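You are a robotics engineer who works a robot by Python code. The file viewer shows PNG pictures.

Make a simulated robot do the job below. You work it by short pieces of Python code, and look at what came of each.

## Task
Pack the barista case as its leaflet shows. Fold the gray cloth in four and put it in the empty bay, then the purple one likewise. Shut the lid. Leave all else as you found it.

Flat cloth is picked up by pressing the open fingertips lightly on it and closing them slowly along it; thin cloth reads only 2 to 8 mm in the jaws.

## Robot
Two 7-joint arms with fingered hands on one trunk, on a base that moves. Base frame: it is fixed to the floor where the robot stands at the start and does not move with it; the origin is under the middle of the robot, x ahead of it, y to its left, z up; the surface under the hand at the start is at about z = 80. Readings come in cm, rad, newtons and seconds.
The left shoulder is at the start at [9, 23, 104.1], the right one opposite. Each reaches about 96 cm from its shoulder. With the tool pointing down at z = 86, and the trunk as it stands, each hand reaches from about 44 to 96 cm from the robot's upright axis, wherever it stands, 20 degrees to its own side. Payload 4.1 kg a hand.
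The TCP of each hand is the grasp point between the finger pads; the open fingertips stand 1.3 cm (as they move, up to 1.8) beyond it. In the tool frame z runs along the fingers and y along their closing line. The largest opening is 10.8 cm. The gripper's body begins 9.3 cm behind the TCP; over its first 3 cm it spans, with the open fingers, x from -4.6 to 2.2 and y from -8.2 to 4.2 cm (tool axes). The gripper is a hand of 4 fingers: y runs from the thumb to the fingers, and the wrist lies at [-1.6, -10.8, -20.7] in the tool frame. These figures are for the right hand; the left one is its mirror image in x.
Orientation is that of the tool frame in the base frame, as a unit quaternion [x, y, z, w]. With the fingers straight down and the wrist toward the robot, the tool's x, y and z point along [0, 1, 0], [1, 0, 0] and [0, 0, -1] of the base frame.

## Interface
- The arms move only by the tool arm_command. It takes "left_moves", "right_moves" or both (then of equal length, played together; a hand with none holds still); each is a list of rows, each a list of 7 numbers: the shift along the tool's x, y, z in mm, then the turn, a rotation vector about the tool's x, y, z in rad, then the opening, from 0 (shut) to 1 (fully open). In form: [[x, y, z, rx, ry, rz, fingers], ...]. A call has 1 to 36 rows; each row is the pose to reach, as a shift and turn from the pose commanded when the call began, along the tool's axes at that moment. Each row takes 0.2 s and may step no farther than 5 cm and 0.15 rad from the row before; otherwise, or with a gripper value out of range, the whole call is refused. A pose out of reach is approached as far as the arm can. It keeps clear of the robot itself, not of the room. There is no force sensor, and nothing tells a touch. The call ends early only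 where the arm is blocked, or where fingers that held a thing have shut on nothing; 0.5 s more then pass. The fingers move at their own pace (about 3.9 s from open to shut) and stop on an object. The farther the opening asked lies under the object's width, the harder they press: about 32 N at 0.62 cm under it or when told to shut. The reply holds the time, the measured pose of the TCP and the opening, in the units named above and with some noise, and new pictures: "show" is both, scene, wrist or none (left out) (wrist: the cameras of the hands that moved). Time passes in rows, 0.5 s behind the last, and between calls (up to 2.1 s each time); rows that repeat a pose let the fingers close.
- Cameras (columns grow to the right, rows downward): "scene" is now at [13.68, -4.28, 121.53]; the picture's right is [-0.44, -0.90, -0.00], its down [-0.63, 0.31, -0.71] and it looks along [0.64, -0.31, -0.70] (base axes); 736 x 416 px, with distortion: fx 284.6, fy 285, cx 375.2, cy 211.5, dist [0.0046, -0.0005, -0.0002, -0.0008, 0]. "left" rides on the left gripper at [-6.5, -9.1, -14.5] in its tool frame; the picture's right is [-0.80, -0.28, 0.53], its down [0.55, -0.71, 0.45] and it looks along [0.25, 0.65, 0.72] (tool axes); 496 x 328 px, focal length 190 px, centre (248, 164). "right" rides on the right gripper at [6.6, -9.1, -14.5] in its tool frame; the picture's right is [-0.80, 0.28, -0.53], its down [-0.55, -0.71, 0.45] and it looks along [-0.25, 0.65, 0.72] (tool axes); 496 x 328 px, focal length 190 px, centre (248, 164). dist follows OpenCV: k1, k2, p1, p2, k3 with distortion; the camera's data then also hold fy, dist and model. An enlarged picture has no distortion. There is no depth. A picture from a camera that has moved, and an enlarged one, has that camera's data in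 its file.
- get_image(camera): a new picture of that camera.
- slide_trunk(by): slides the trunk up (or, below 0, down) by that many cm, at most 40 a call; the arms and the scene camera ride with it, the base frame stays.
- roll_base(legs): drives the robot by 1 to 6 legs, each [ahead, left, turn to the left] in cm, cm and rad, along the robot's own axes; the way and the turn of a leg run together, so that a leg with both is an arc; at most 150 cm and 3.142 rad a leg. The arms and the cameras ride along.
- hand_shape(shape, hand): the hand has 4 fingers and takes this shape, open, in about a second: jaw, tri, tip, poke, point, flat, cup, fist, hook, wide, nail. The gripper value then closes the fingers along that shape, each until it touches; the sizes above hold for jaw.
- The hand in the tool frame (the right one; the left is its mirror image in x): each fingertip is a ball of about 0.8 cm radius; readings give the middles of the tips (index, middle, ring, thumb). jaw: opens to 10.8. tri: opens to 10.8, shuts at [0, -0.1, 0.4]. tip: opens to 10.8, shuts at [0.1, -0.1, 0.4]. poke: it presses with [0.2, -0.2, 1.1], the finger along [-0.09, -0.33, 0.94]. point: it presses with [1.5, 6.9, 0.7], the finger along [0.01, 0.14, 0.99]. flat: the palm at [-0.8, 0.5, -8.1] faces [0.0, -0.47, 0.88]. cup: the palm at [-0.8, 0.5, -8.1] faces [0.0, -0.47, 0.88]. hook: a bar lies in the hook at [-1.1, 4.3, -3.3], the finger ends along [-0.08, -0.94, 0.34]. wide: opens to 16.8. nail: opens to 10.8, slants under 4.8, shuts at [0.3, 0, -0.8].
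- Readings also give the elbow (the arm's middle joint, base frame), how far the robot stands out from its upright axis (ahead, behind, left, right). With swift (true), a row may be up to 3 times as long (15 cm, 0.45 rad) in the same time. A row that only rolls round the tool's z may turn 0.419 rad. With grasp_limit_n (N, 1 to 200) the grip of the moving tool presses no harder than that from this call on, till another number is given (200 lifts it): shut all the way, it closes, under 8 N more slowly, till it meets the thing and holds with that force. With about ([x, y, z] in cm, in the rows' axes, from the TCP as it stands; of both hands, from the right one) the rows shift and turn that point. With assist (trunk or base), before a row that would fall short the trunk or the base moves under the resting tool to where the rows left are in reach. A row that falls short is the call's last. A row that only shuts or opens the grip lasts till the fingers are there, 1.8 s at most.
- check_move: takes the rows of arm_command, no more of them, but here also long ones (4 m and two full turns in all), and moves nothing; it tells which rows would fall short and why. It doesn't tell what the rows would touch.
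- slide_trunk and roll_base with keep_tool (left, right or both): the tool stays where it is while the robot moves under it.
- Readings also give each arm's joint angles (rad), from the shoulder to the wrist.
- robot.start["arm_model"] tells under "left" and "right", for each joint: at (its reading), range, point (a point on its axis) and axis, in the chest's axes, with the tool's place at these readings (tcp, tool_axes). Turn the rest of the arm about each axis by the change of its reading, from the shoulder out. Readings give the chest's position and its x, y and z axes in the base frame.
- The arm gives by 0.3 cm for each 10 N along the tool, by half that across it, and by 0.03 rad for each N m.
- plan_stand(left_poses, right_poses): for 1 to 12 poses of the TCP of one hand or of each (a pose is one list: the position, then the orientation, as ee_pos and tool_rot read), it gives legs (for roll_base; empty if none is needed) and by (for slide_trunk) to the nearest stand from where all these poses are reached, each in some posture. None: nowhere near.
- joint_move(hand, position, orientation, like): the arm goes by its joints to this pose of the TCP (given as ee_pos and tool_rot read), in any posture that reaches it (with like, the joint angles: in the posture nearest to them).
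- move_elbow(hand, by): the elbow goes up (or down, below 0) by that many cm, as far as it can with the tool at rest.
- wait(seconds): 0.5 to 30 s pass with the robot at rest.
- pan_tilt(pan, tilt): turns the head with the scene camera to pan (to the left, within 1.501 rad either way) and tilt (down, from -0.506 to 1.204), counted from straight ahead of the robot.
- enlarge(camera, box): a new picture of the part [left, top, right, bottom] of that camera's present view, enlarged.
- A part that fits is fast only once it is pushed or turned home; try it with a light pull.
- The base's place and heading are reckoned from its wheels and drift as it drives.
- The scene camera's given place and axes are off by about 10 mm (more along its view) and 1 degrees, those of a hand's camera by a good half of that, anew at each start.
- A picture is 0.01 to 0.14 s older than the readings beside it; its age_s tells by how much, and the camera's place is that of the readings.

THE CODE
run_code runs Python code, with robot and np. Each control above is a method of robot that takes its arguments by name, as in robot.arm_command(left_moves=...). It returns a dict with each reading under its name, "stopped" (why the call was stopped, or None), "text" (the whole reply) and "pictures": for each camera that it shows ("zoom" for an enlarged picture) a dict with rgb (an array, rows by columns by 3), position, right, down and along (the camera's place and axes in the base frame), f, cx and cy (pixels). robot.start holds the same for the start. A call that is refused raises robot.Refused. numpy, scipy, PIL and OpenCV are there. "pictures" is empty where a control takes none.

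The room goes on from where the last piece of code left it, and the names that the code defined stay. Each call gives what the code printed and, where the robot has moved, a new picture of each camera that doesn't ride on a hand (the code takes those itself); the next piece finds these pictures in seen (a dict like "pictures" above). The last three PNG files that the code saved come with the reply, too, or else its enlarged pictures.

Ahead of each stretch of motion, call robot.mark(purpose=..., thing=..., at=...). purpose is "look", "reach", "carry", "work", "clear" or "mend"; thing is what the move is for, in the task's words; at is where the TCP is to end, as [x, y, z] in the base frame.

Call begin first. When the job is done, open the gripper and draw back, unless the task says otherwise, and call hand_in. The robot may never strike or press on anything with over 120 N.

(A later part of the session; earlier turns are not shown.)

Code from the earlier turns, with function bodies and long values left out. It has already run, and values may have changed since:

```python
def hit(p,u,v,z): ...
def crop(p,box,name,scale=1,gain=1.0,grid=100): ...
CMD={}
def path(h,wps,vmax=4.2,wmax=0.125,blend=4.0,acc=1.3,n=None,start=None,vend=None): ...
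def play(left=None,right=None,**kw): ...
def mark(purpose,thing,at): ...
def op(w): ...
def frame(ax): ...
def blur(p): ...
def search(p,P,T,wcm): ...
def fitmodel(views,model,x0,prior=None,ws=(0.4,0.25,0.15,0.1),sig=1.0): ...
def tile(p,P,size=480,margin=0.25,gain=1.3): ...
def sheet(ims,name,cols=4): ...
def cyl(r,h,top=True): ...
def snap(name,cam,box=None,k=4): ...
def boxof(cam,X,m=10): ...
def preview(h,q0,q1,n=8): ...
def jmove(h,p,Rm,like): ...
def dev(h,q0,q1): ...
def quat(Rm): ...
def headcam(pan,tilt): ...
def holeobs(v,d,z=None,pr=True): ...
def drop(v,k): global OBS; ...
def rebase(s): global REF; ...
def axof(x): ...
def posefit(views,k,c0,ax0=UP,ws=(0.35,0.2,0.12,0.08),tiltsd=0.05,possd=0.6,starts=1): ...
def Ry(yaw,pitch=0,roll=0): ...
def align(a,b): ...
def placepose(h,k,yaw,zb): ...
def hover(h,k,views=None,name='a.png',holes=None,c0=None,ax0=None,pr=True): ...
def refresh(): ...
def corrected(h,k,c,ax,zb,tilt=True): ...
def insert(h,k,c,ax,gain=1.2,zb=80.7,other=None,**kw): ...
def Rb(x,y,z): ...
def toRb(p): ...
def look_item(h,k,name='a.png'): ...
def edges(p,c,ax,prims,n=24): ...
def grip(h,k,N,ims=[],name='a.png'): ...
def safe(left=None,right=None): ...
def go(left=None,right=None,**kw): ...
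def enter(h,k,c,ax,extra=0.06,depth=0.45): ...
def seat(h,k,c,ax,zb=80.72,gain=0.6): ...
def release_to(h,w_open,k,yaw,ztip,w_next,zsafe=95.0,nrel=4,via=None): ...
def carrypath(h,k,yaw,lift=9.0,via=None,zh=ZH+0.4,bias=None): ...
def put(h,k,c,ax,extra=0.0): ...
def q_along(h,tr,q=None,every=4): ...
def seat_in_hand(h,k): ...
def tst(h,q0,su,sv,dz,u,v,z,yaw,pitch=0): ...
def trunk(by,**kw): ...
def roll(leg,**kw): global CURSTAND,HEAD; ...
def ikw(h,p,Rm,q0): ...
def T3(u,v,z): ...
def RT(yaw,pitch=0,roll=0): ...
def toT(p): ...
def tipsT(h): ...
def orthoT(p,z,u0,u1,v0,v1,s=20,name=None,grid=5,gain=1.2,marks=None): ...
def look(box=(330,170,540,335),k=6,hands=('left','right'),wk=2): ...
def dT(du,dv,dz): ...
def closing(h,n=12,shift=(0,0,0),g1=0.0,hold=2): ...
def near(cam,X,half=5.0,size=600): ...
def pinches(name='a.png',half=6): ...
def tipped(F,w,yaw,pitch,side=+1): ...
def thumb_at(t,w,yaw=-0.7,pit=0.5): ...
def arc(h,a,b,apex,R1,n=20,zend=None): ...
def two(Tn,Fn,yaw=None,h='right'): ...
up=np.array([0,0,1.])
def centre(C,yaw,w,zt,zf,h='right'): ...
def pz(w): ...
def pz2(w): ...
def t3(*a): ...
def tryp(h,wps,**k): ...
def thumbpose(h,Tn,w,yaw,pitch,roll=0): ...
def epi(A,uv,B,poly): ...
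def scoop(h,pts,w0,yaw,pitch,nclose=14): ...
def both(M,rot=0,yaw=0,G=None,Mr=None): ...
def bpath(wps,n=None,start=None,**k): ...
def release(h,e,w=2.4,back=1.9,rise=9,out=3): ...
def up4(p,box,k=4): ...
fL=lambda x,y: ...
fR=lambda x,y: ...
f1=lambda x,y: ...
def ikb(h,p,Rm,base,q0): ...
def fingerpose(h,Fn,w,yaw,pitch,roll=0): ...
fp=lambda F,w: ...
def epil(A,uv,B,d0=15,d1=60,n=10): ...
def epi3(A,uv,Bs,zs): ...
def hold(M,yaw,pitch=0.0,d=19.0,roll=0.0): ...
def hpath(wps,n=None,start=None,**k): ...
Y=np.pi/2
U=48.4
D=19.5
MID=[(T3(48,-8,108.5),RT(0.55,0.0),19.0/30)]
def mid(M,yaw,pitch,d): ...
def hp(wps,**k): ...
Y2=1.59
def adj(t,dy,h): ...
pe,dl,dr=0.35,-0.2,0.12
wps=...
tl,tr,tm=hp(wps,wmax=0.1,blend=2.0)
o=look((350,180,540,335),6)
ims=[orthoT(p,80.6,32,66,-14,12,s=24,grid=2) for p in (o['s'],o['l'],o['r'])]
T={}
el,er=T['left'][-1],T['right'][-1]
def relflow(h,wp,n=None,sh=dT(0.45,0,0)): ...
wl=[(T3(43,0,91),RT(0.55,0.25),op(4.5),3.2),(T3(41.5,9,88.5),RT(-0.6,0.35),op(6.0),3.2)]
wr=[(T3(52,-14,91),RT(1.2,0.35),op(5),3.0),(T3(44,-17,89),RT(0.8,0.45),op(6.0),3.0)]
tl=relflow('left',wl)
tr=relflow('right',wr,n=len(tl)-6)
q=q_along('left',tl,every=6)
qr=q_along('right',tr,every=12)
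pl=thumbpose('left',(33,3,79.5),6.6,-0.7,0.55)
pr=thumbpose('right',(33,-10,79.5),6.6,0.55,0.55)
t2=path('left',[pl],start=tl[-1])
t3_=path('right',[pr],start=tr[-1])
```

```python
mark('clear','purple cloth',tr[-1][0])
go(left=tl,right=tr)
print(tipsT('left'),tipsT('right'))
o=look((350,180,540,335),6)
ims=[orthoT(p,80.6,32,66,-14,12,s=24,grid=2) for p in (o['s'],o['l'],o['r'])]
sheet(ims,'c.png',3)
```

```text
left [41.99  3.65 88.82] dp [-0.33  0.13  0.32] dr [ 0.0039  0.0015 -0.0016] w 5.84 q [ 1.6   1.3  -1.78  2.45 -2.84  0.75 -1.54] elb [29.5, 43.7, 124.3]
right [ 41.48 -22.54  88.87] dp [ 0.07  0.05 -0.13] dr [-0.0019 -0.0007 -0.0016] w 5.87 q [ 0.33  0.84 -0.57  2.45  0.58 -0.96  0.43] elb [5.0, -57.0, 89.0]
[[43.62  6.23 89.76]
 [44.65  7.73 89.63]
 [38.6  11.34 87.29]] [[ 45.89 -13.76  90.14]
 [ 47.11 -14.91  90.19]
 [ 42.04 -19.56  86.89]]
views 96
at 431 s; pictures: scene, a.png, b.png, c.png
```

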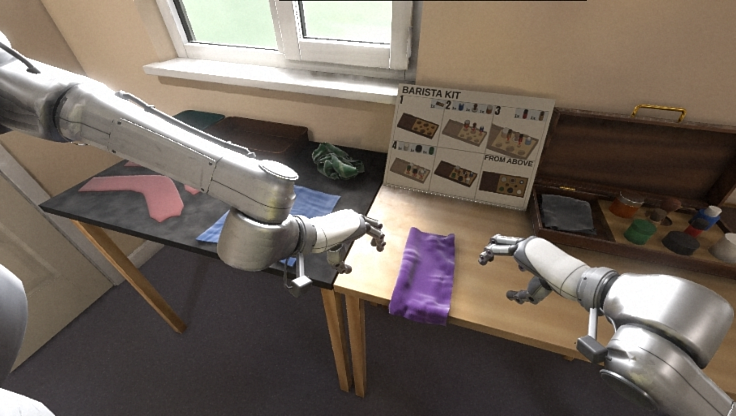

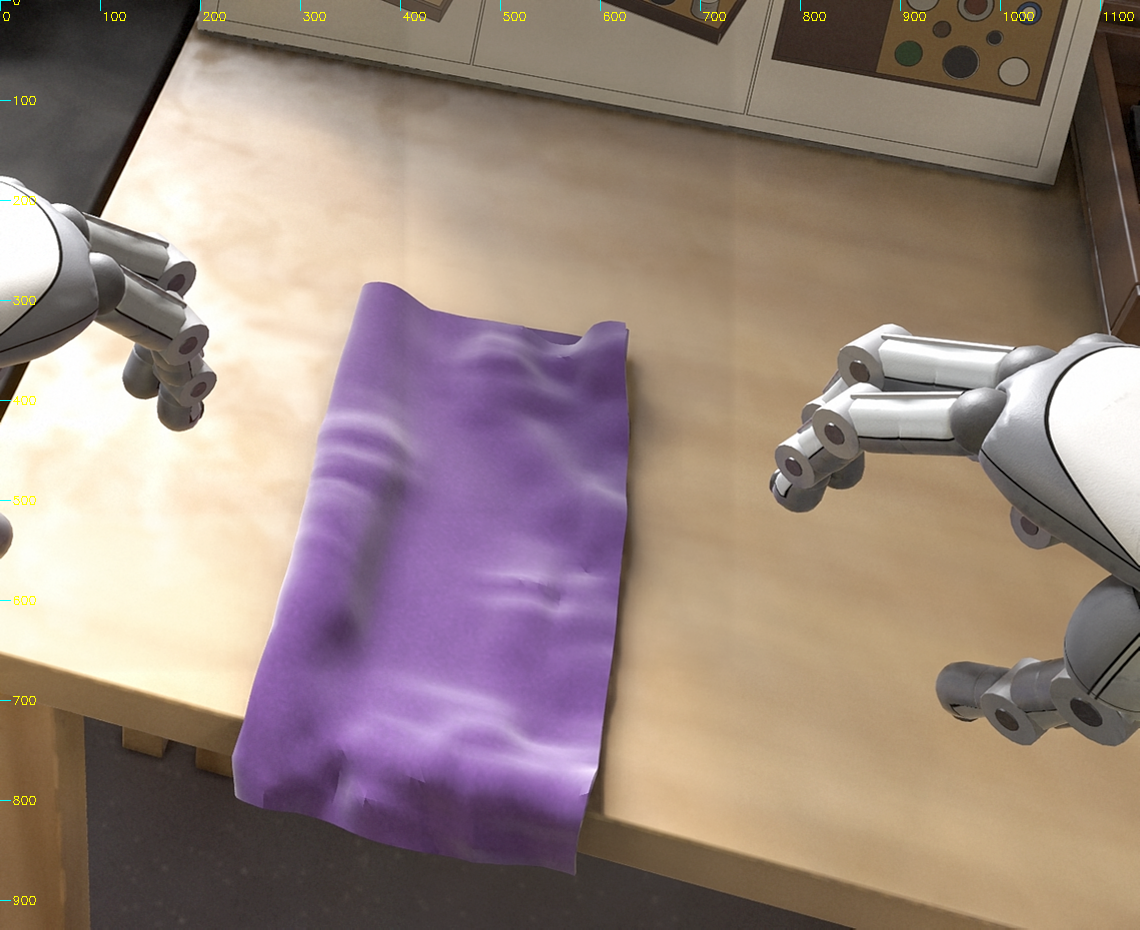

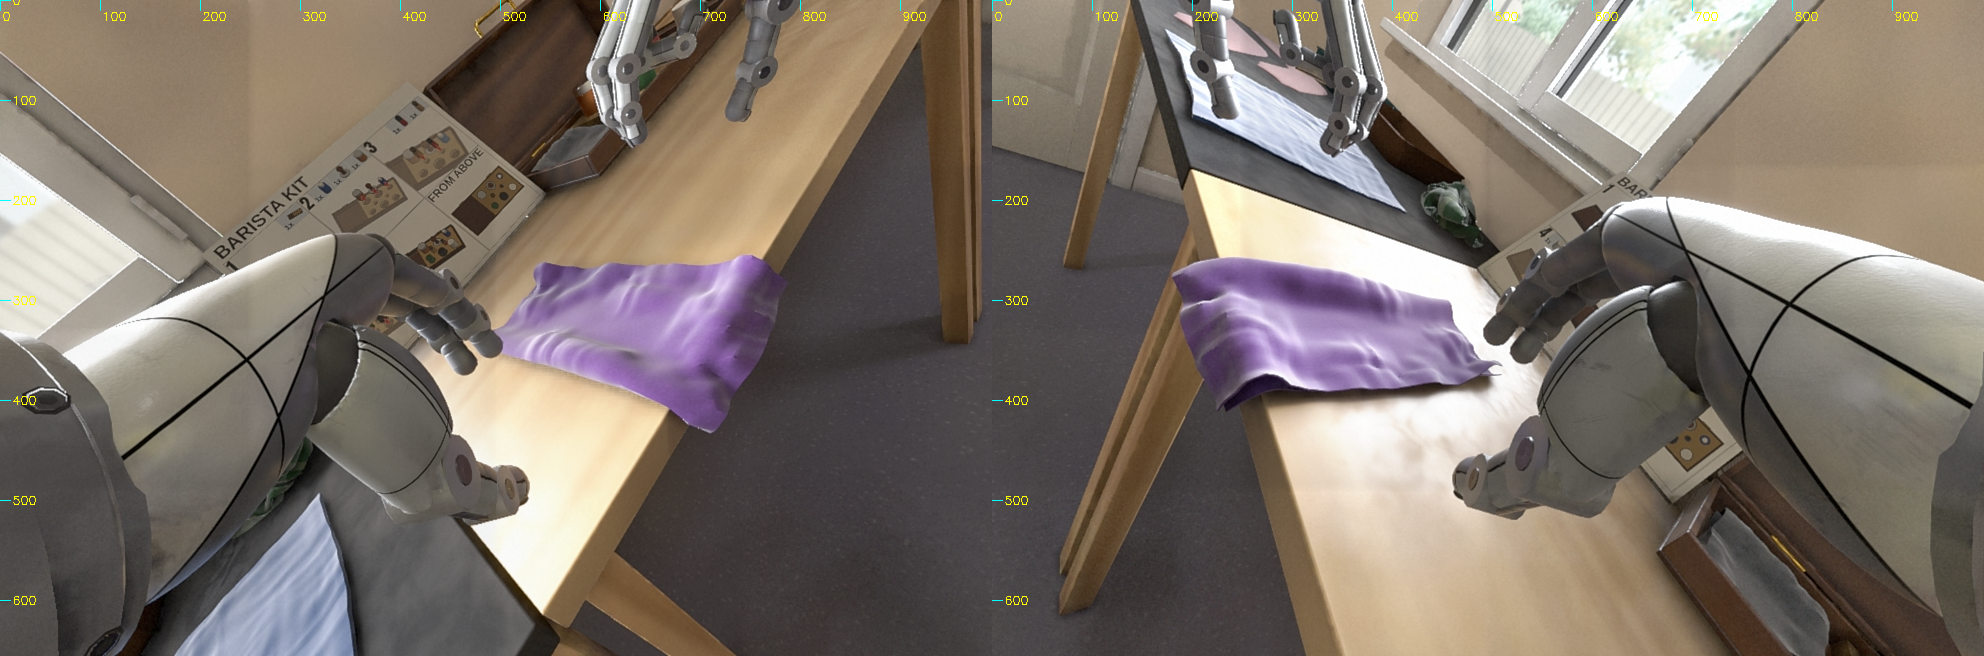

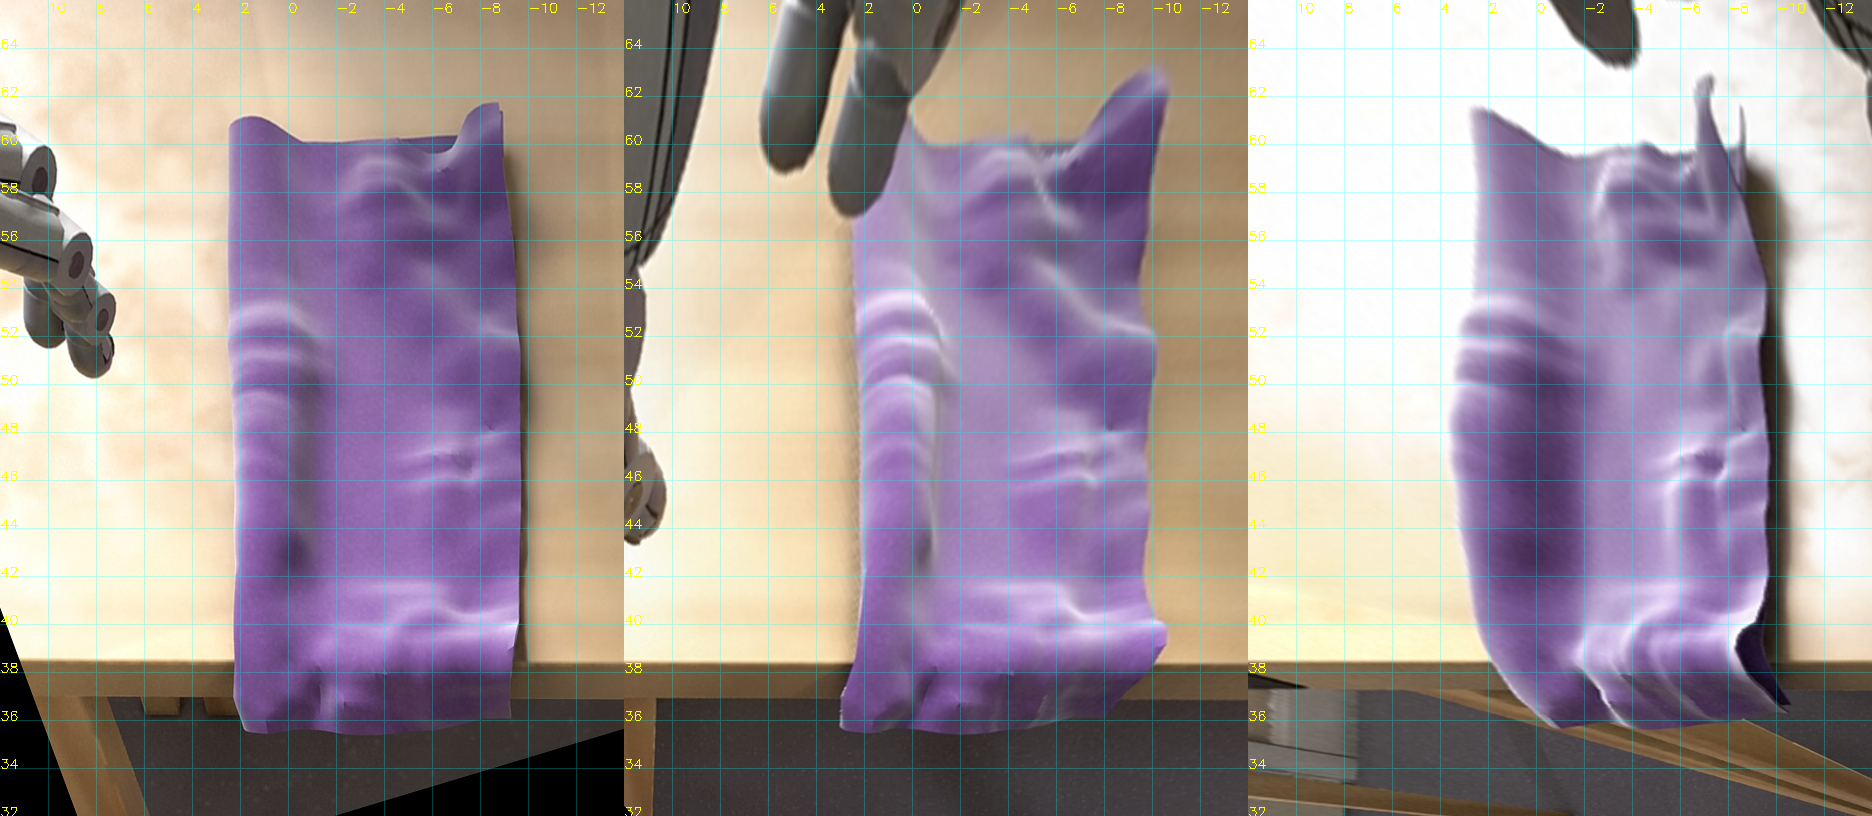

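```python
S=snap('S103','scene',[380,290,460,332],14); crop(S,[0,0,S['rgb'].shape[1],S['rgb'].shape[0]],'a.png',gain=1.6)
L=snap('L103','left',[320,120,410,225],9); crop(L,[0,0,L['rgb'].shape[1],L['rgb'].shape[0]],'b.png',gain=1.4)
Rr=snap('R103','right',[80,120,170,215],10); crop(Rr,[0,0,Rr['rgb'].shape[1],Rr['rgb'].shape[0]],'c.png',gain=1.6)
```

```text
at 431 s; pictures: a.png, b.png, c.png
```

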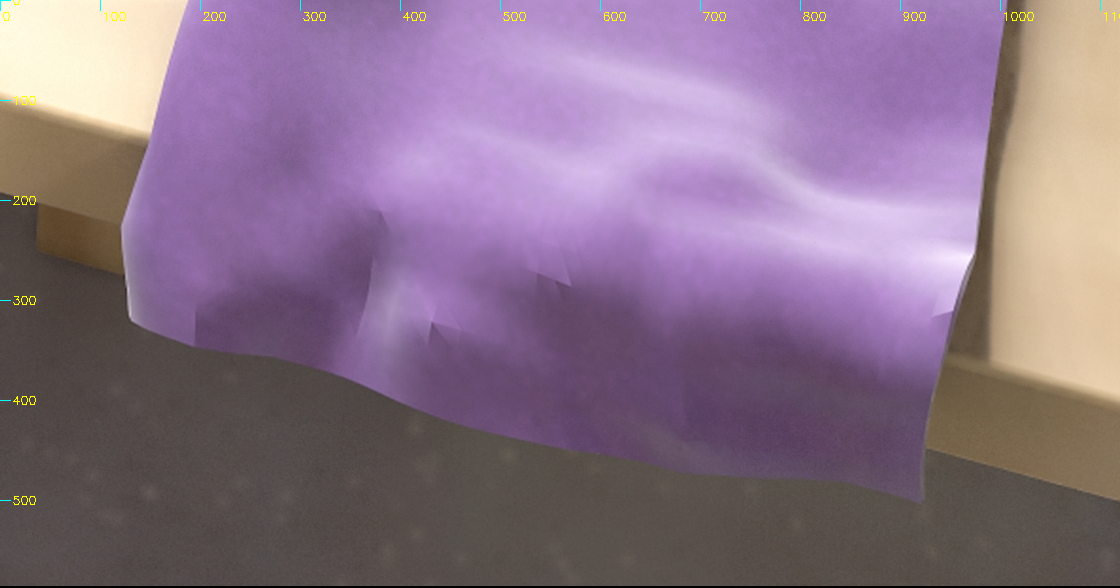

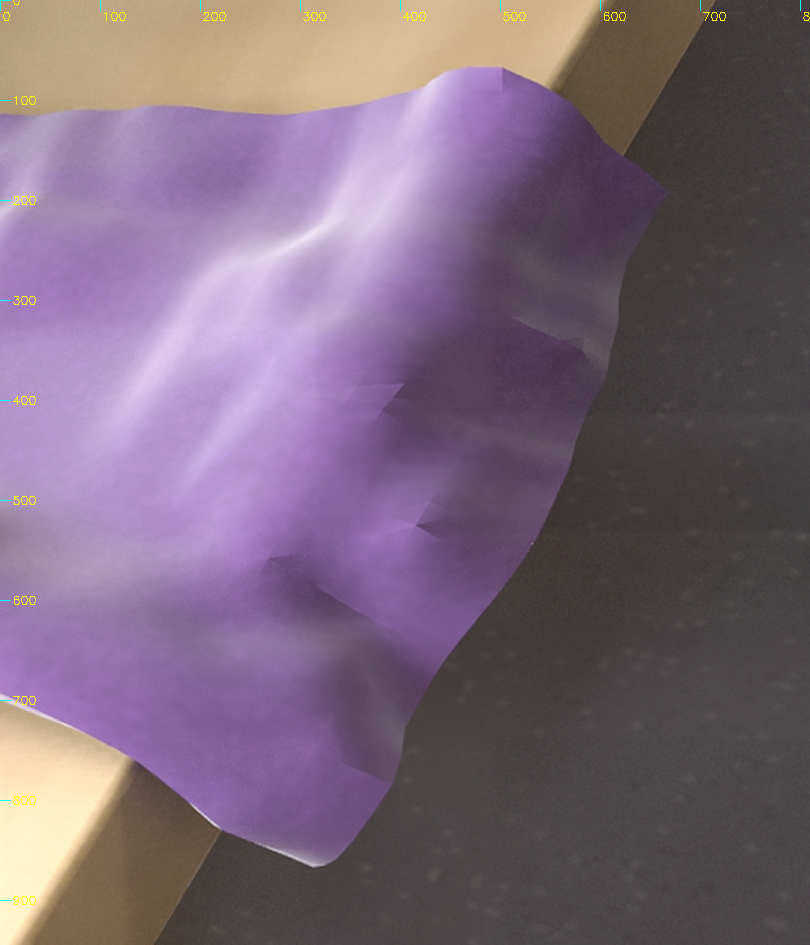

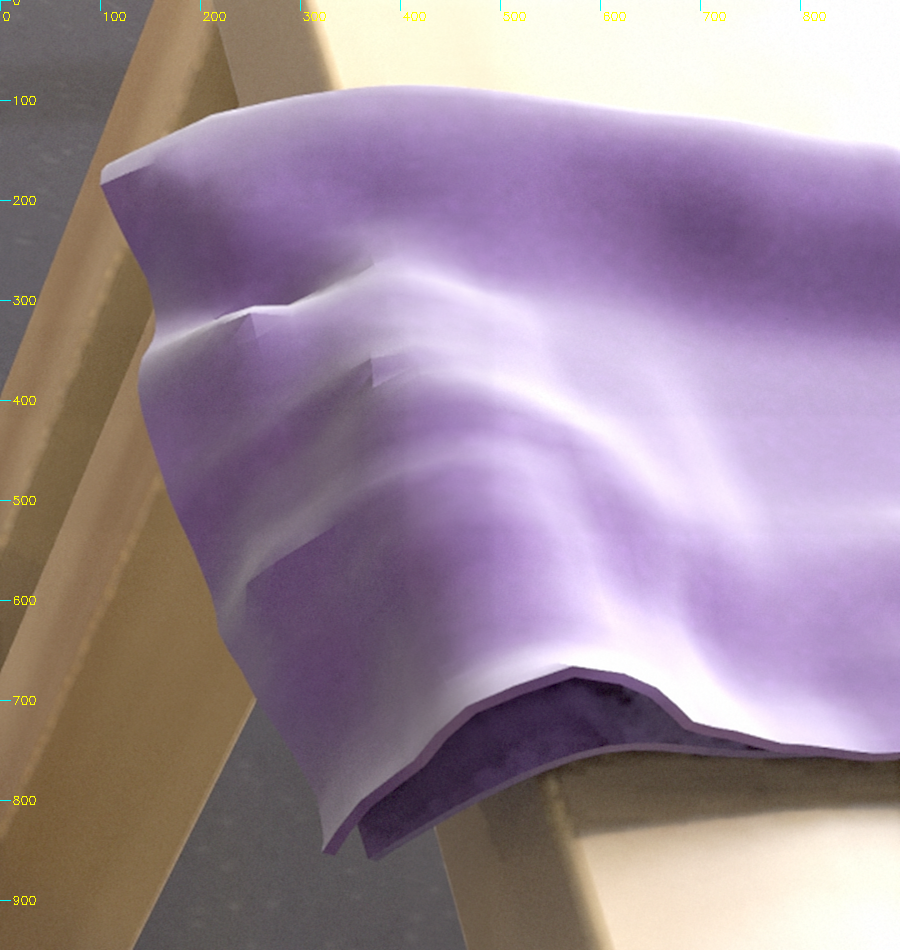

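```python
print('right corner top',t3((S,922,500),(Rr,327,852)),t3((S,922,500),(L,667,192)),t3((L,667,192),(Rr,327,852)))
print('left corner',t3((S,130,320),(Rr,102,175)),t3((S,130,320),(L,318,866)),t3((L,318,866),(Rr,102,175)))
polyR=[(102,180),(130,240),(155,300),(152,340),(140,385),(175,505),(222,635),(262,705),(300,770),(327,852)]
for uv in [(195,346),(280,357),(350,380),(450,420),(560,447),(700,474),(830,482)]: print(uv,epi(S,uv,Rr,polyR))
print('bottom corner'); epi3(Rr,(370,858),[S,L],[79.0,79.3,79.6,79.9])
print('table edge',toT(hit(S,1050,383,80)),toT(hit(S,50,110,80)),toT(hit(Rr,585,880,80)),toT(hit(L,60,860,80)))
print('hump',t3((S,962,290),(Rr,572,670)))
```

```text
right corner top (array([36.95, -9.44, 79.11]), [0.0, 0.0]) (array([36.94, -9.44, 79.08]), [0.03, 0.03]) (array([36.94, -9.43, 79.09]), [0.02, 0.02])
left corner (array([36.6 ,  1.98, 78.5 ]), [0.11, 0.11]) (array([36.91,  2.02, 78.26]), [0.04, 0.04]) (array([36.69,  2.1 , 78.43]), [0.16, 0.16])
(195, 346) (0.0, array([36.24,  0.93, 79.17]))
(280, 357) (0.0, array([35.87, -0.35, 80.16]))
(350, 380) (0.0, array([36.56, -1.32, 78.83]))
(450, 420) (0.0, array([36.19, -2.83, 79.17]))
(560, 447) (0.0, array([36.34, -4.41, 78.98]))
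(700, 474) (0.0, array([36.49, -6.38, 79.03]))
(830, 482) (0.0, array([35.39, -7.94, 81.71]))
bottom corner
    [37.4 -9.5 79. ] [[926.0, 478.0], [634.0, 193.0]]
    [37.2 -9.7 79.3] [[944.0, 481.0], [645.0, 168.0]]
    [37.1 -9.9 79.6] [[963.0, 483.0], [657.0, 143.0]]
    [ 37.  -10.1  79.9] [[981.0, 485.0], [668.0, 117.0]]
table edge [ 38.73489317 -10.90563329  80.        ] [38.84918298  3.84463873 80.        ] [ 38.80527039 -10.68031656  80.        ] [38.88844327  3.89942461 80.        ]
hump (array([38.47, -9.35, 81.88]), [0.15, 0.15])
at 431 s; pictures: none, as the robot has not moved
```

```python
PS=0.6; W0=7.2
tl=path('left',[thumbpose('left',(34,6,83),W0,-0.7,0.55)+(2.6,),thumbpose('left',(33.5,3.0,77.8),W0,-0.7,PS)+(1.8,)],blend=2.5)
tr=path('right',[thumbpose('right',(34,-15,84),W0,0.6,0.55)+(2.6,),thumbpose('right',(33,-12.3,78.6),W0,0.55,PS)+(1.8,)],blend=2.5)
print(len(tl),len(tr))
sl=scoop
mark('reach','purple cloth',tl[-1][0])
go(left=tl,right=tr)
print(tipsT('left'),tipsT('right'))
X=T3(37,-3.5,79.5)
sheet([near(c,X,9,660) for c in ('scene','left','right')],'c.png',3)
L=snap('L104','left',[215,150,330,265],9); crop(L,[0,0,L['rgb'].shape[1],L['rgb'].shape[0]],'b.png',gain=1.6)
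Rr=snap('R104','right',[130,130,260,260],8); crop(Rr,[0,0,Rr['rgb'].shape[1],Rr['rgb'].shape[0]],'a.png',gain=1.6)
```

```text
9 9
left [35.4  -4.17 80.6 ] dp [-0.33  0.22  0.33] dr [ 0.0025  0.0038 -0.0044] w 7.19 q [ 0.21  0.85 -0.63  2.4  -2.86  0.72 -2.57] elb [13.9, 44.4, 87.7]
right [ 34.19 -14.63  81.09] dp [ 0.08  0.05 -0.18] dr [-0.0014  0.0006 -0.0005] w 7.13 q [ 0.25  0.77 -1.17  2.38 -0.55 -0.95  1.15] elb [1.7, -54.0, 84.9]
[[37.95 -2.82 82.65]
 [39.26 -1.4  82.66]
 [33.39  3.09 77.86]] [[ 38.6   -7.28  83.27]
 [ 39.58  -8.79  83.25]
 [ 33.17 -12.25  78.47]]
at 433 s; pictures: scene, c.png, b.png, a.png
```

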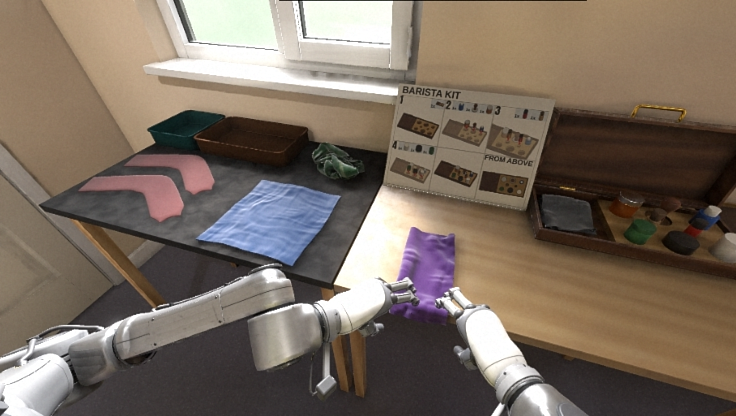

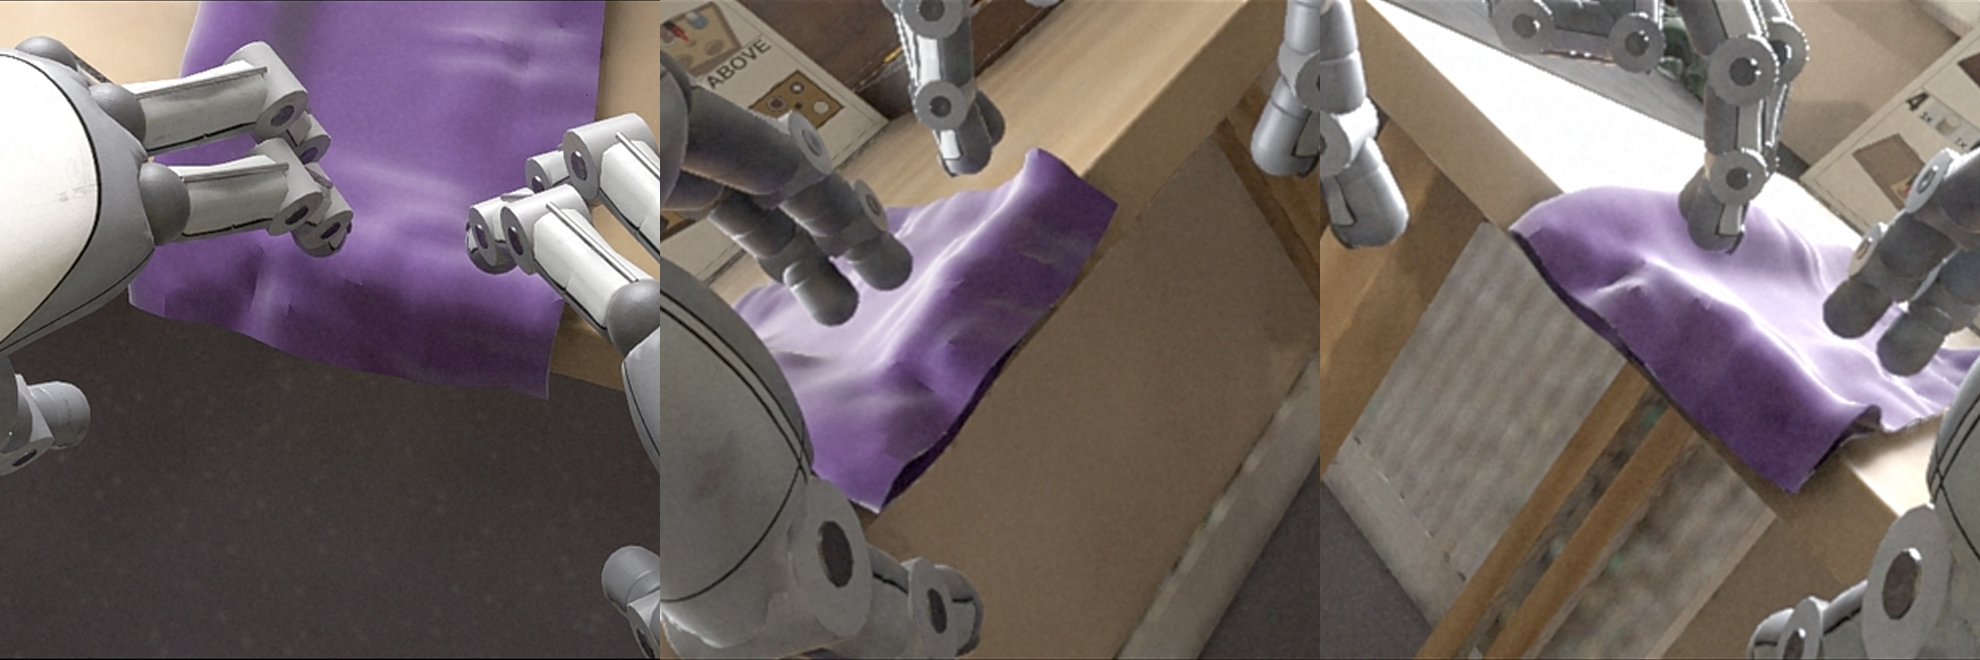

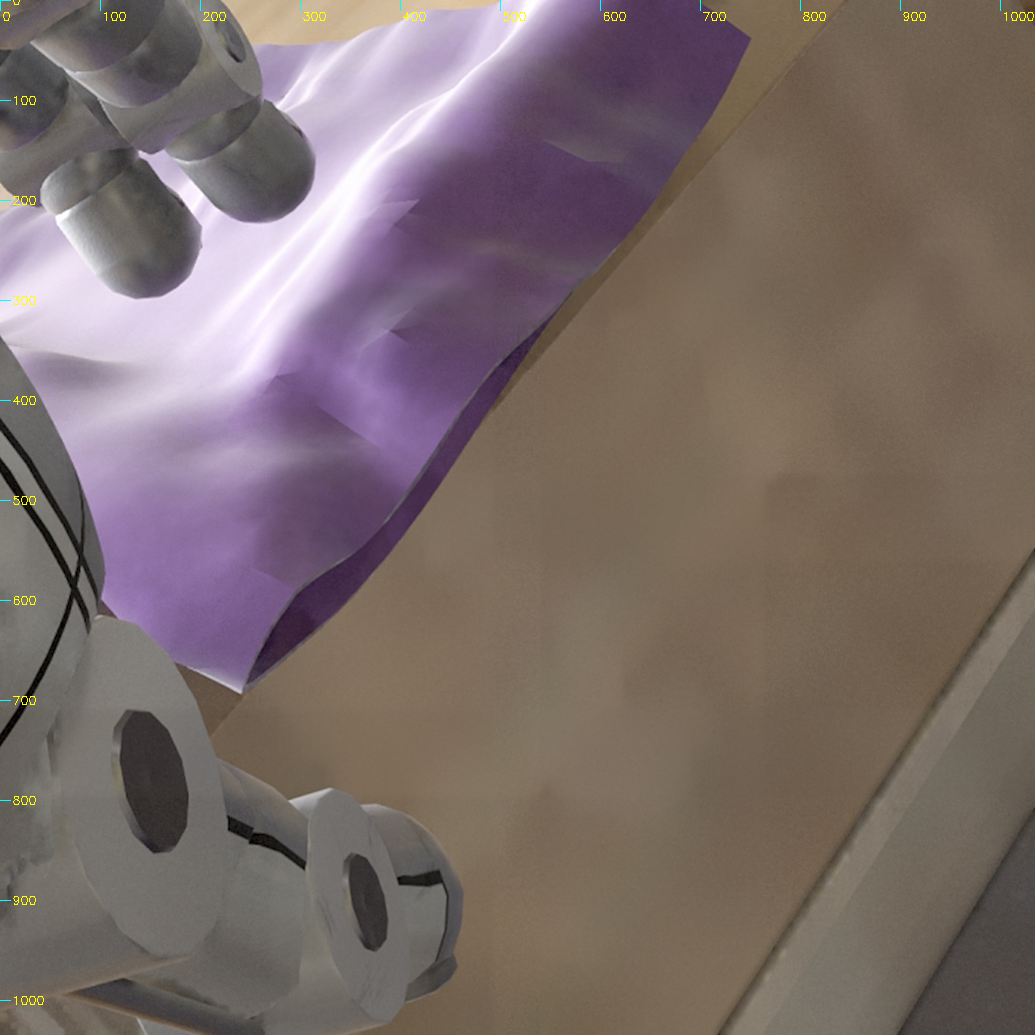

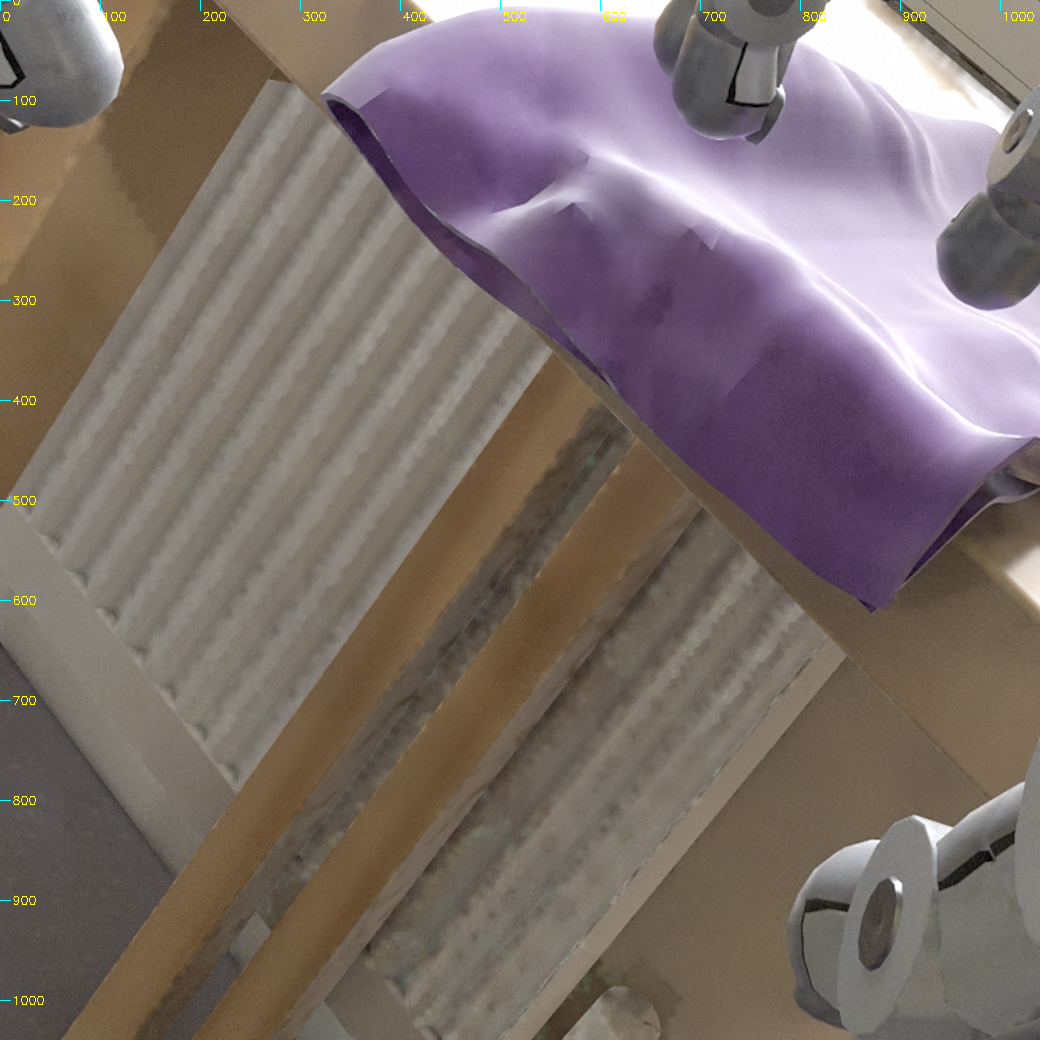

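```python
print(toT(L['position']).round(1),toT(Rr['position']).round(1))
polyRb=[(327,100),(345,135),(385,190),(430,243),(480,285),(530,322),(570,355),(610,388),(700,470)]
for uv in [(245,692),(300,650),(350,597),(420,515),(480,425),(540,335)]: print(uv,epi(L,uv,Rr,polyRb))
print('corner',t3((L,751,38),(Rr,873,611)))
print('table underside edge',epi(L,(740,105),Rr,[(640,440),(846,655),(1000,812)]))
```

```text
[18.6  5.6 87.8] [ 19.2 -12.8  87.5]
(245, 692) (0.0, array([37.42,  1.89, 78.17]))
(300, 650) (0.0, array([37.86,  0.95, 77.75]))
(350, 597) (0.0, array([37.64,  0.08, 77.82]))
(420, 515) (0.0, array([36.17, -0.8 , 78.6 ]))
(480, 425) (0.0, array([33.82, -1.09, 79.99]))
(540, 335) (0.0, array([32.55, -1.65, 80.78]))
corner (array([36.79, -9.41, 79.2 ]), [0.02, 0.02])
table underside edge (0.07, array([34.16, -6.56, 79.91]))
at 433 s; pictures: none, as the robot has not moved
```

```python
def scoop2(h,pts,w0,yaw,p0,p1,p2,nclose=12):
    P=[thumbpose(h,pts[0],w0,yaw,p0),thumbpose(h,pts[1],w0,yaw,p0),thumbpose(h,pts[2],w0,yaw,p1)]
    t=path(h,[P[0]+(1.5,),P[1]+(0.9,),P[2]+(0.7,)],blend=0.7,wmax=0.06)
    a,b=np.array(pts[2]),np.array(pts[3]); c=[]
    for s in np.linspace(0,1,nclose+1)[1:]:
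        c.append(thumbpose(h,a+(b-a)*min(1,s*1.8),w0*(1-s),yaw,p1+(p2-p1)*s))
    return t,c+[c[-1]]*2
ta,tb=scoop2('left',[(35,2.2,76.8),(37.9,0.1,76.8),(37.9,0.1,79.4),(38.0,0.1,81)],5.8,-0.6,0.92,0.85,0.58)
print(len(ta),len(tb)); q_along('left',ta+tb,every=5)
try: safe(left=ta+tb); print('ok')
except Exception as ex: print(str(ex)[:500])
ra,rb=scoop2('right',[(35,-9.6,77.4),(37.7,-7.7,77.4),(37.75,-7.6,79.6),(37.85,-7.6,81.1)],5.8,0.55,0.92,0.85,0.58)
q_along('right',ra+rb,every=5)
try: safe(right=ra+rb); print('ok')
except Exception as ex: print(str(ex)[:500])
```

```text
28 14
    [45.  5. 80.] [ 0.04  0.72 -0.51  2.34 -2.82  0.59 -2.8 ] 0.0 [ 11.  48. -30.]
    [45.  5. 80.] [-0.07  0.65 -0.46  2.29 -2.82  0.44 -2.91] 0.0 [  7.  46. -32.]
    [45.  6. 80.] [-0.13  0.6  -0.44  2.24 -2.82  0.27 -2.96] 0.4 [  4.  45. -32.]
    [47.  4. 80.] [-0.07  0.55 -0.46  2.17 -2.82  0.26 -2.96] 0.9 [  7.  43. -34.]
    [48.  3. 81.] [-0.04  0.53 -0.44  2.22 -2.82  0.38 -2.96] 0.5 [  8.  42. -34.]
    [48.  3. 82.] [-0.01  0.52 -0.42  2.27 -2.82  0.54 -2.96] 0.0 [  9.  42. -34.]
    [48.  4. 82.] [ 0.04  0.53 -0.4   2.32 -2.78  0.73 -2.95] 0.0 [ 11.  42. -33.]
    [47.  5. 81.] [ 0.07  0.54 -0.39  2.33 -2.74  0.88 -2.95] 0.0 [ 13.  42. -33.]
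    [47.  5. 81.] [ 0.07  0.54 -0.39  2.33 -2.74  0.88 -2.95] 0.0 [ 13.  42. -33.]
ok
    [44. -5. 81.] [ 0.18  0.74 -1.13  2.31 -0.7  -0.82  1.22] 0.0 [ 15. -47. -29.]
    [45. -4. 81.] [ 0.09  0.7  -1.05  2.22 -0.89 -0.67  1.32] 0.0 [ 12. -46. -31.]
    [45. -3. 81.] [-0.    0.63 -0.94  2.12 -1.14 -0.5   1.49] 0.0 [  9. -44. -32.]
    [48. -2. 81.] [ 0.07  0.57 -0.95  2.06 -1.1  -0.51  1.47] 0.0 [ 11. -42. -33.]
    [48. -1. 82.] [ 0.15  0.6  -1.03  2.14 -0.92 -0.64  1.34] 0.0 [ 14. -43. -32.]
    [48. -2. 83.] [ 0.23  0.64 -1.09  2.22 -0.74 -0.78  1.24] 0.0 [ 17. -44. -31.]
    [47. -2. 82.] [ 0.3   0.68 -1.15  2.29 -0.57 -0.92  1.16] 0.0 [ 20. -45. -29.]
    [47. -3. 82.] [ 0.35  0.69 -1.17  2.33 -0.45 -1.02  1.12] 0.0 [ 21. -45. -28.]
    [47. -3. 82.] [ 0.35  0.69 -1.17  2.33 -0.45 -1.02  1.12] 0.0 [ 21. -45. -28.]
ok
at 433 s; pictures: scene
```

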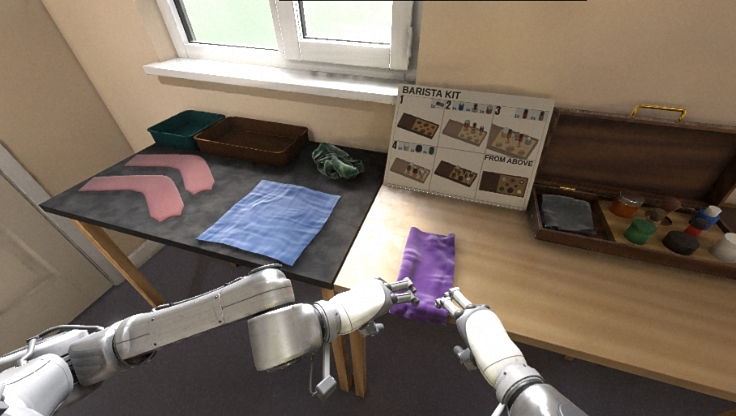

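```python
def scoop2(h,pts,w0,yaw,p0,p1,p2,nclose=12):
    P=[thumbpose(h,pts[0],w0,yaw,p0),thumbpose(h,pts[1],w0,yaw,p0),thumbpose(h,pts[2],w0,yaw,p1)]
    t=path(h,[P[0]+(3.0,),P[1]+(1.0,),P[2]+(0.7,)],blend=0.7,wmax=0.1)
    a,b=np.array(pts[2]),np.array(pts[3]); c=[]
    for s in np.linspace(0,1,nclose+1)[1:]:
        c.append(thumbpose(h,a+(b-a)*min(1,s*1.8),w0*(1-s),yaw,p1+(p2-p1)*s))
    return t,c+[c[-1]]*2
ta,tb=scoop2('left',[(34.8,2.3,76.8),(37.95,0.1,76.7),(37.95,0.1,79.5),(38.05,0.1,81)],5.8,-0.62,0.87,0.85,0.58)
print(len(ta))
mark('reach','purple cloth',tb[-1][0])
safe(left=ta+tb)
go(left=ta)
print(tipsT('left'))
X=T3(37,-2,80)
sheet([near(c,X,7,660) for c in ('scene','left','right')],'c.png',3)
```

```text
14
left [38.77 -6.62 82.55] dp [-0.38  0.14  0.34] dr [ 0.0038 -0.0005 -0.0064] w 5.81 q [-0.01  0.56 -0.44  2.27 -2.83  0.46 -2.93] elb [5.7, 37.6, 80.0]
[[40.99 -3.93 84.86]
 [42.   -2.38 85.02]
 [37.74  0.1  79.59]]
at 436 s; pictures: scene, c.png
```

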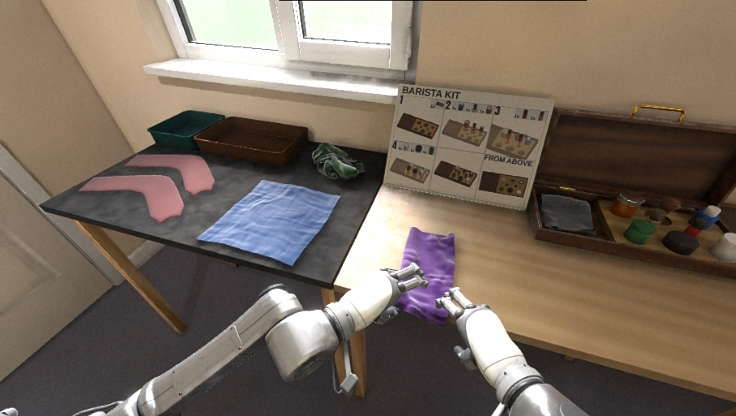

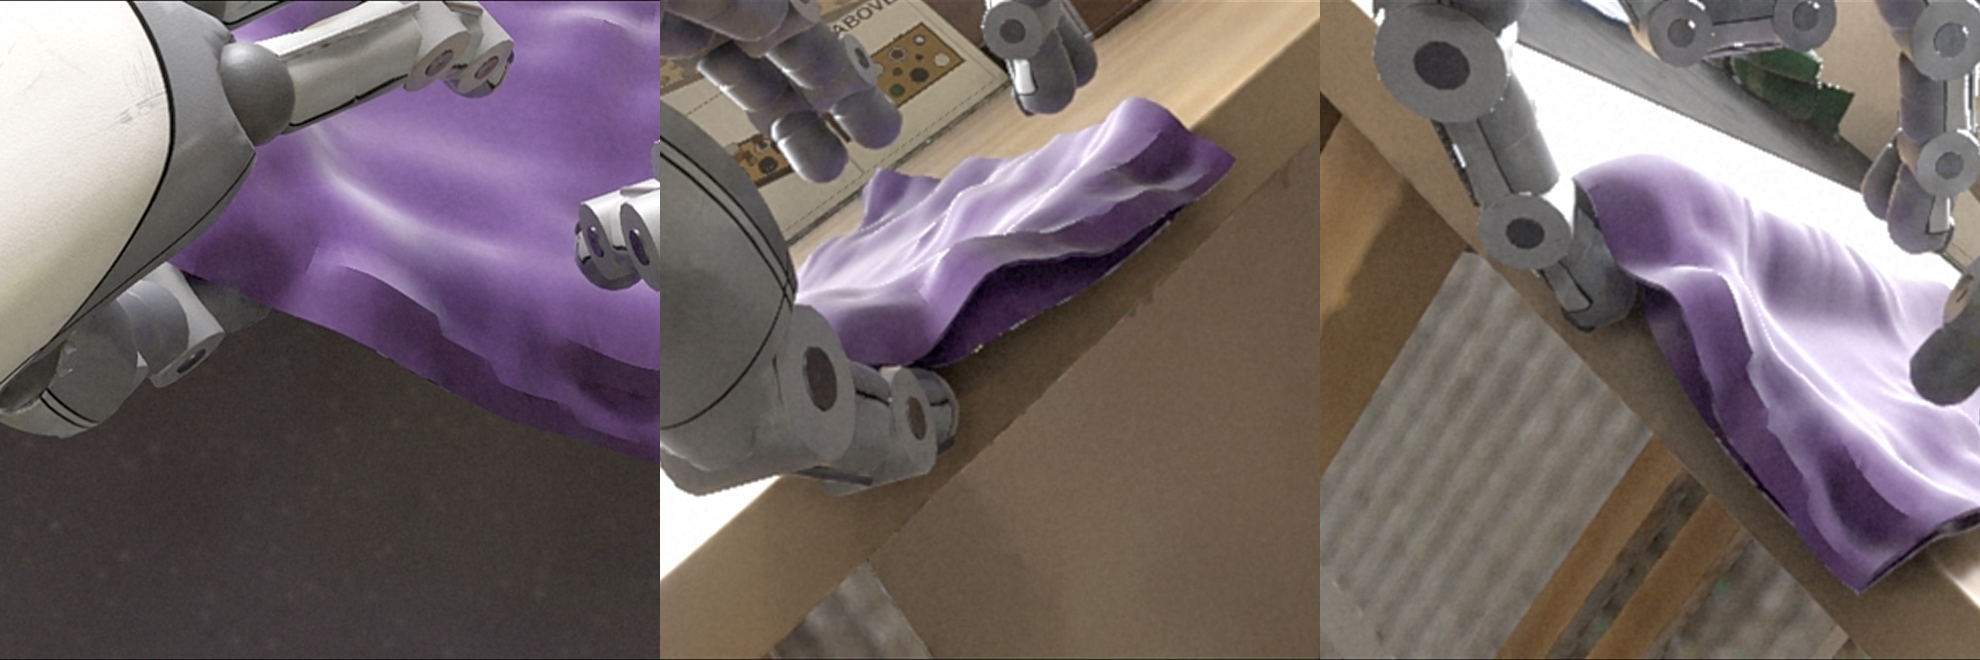

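```python
a,b=np.array((37.95,0.1,79.5)),np.array((38.1,0.1,81.2)); tb=[]
for s in np.linspace(0,1,13)[1:]:
    tb.append(thumbpose('left',a+(b-a)*min(1,s*2.0)+np.array([0.45,0,0])*np.clip(s*2-0.8,0,1),5.8*(1-s),-0.62,0.85+(0.58-0.85)*s))
tb+=[tb[-1]]*2
mark('reach','purple cloth',tb[-1][0])
go(left=tb)
print(tipsT('left'))
X=T3(37.5,-3.5,80.5)
sheet([near(c,X,8,660) for c in ('scene','left','right')],'c.png',3)
S=snap('S105','scene',[380,290,460,332],14); crop(S,[0,0,S['rgb'].shape[1],S['rgb'].shape[0]],'a.png',gain=1.6)
Rr=snap('R105','right',[130,110,270,240],8); crop(Rr,[0,0,Rr['rgb'].shape[1],Rr['rgb'].shape[0]],'b.png',gain=1.6)
```

```text
left [38.38 -5.21 82.  ] dp [-0.4   0.14  0.38] dr [-0.001   0.0004 -0.0052] w 0.0 q [ 0.11  0.6  -0.41  2.34 -2.71  0.87 -2.9 ] elb [10.4, 37.8, 81.2]
[[38.42 -1.25 81.81]
 [39.83  0.32 81.59]
 [38.12  0.22 80.97]]
at 439 s; pictures: scene, c.png, a.png, b.png
```

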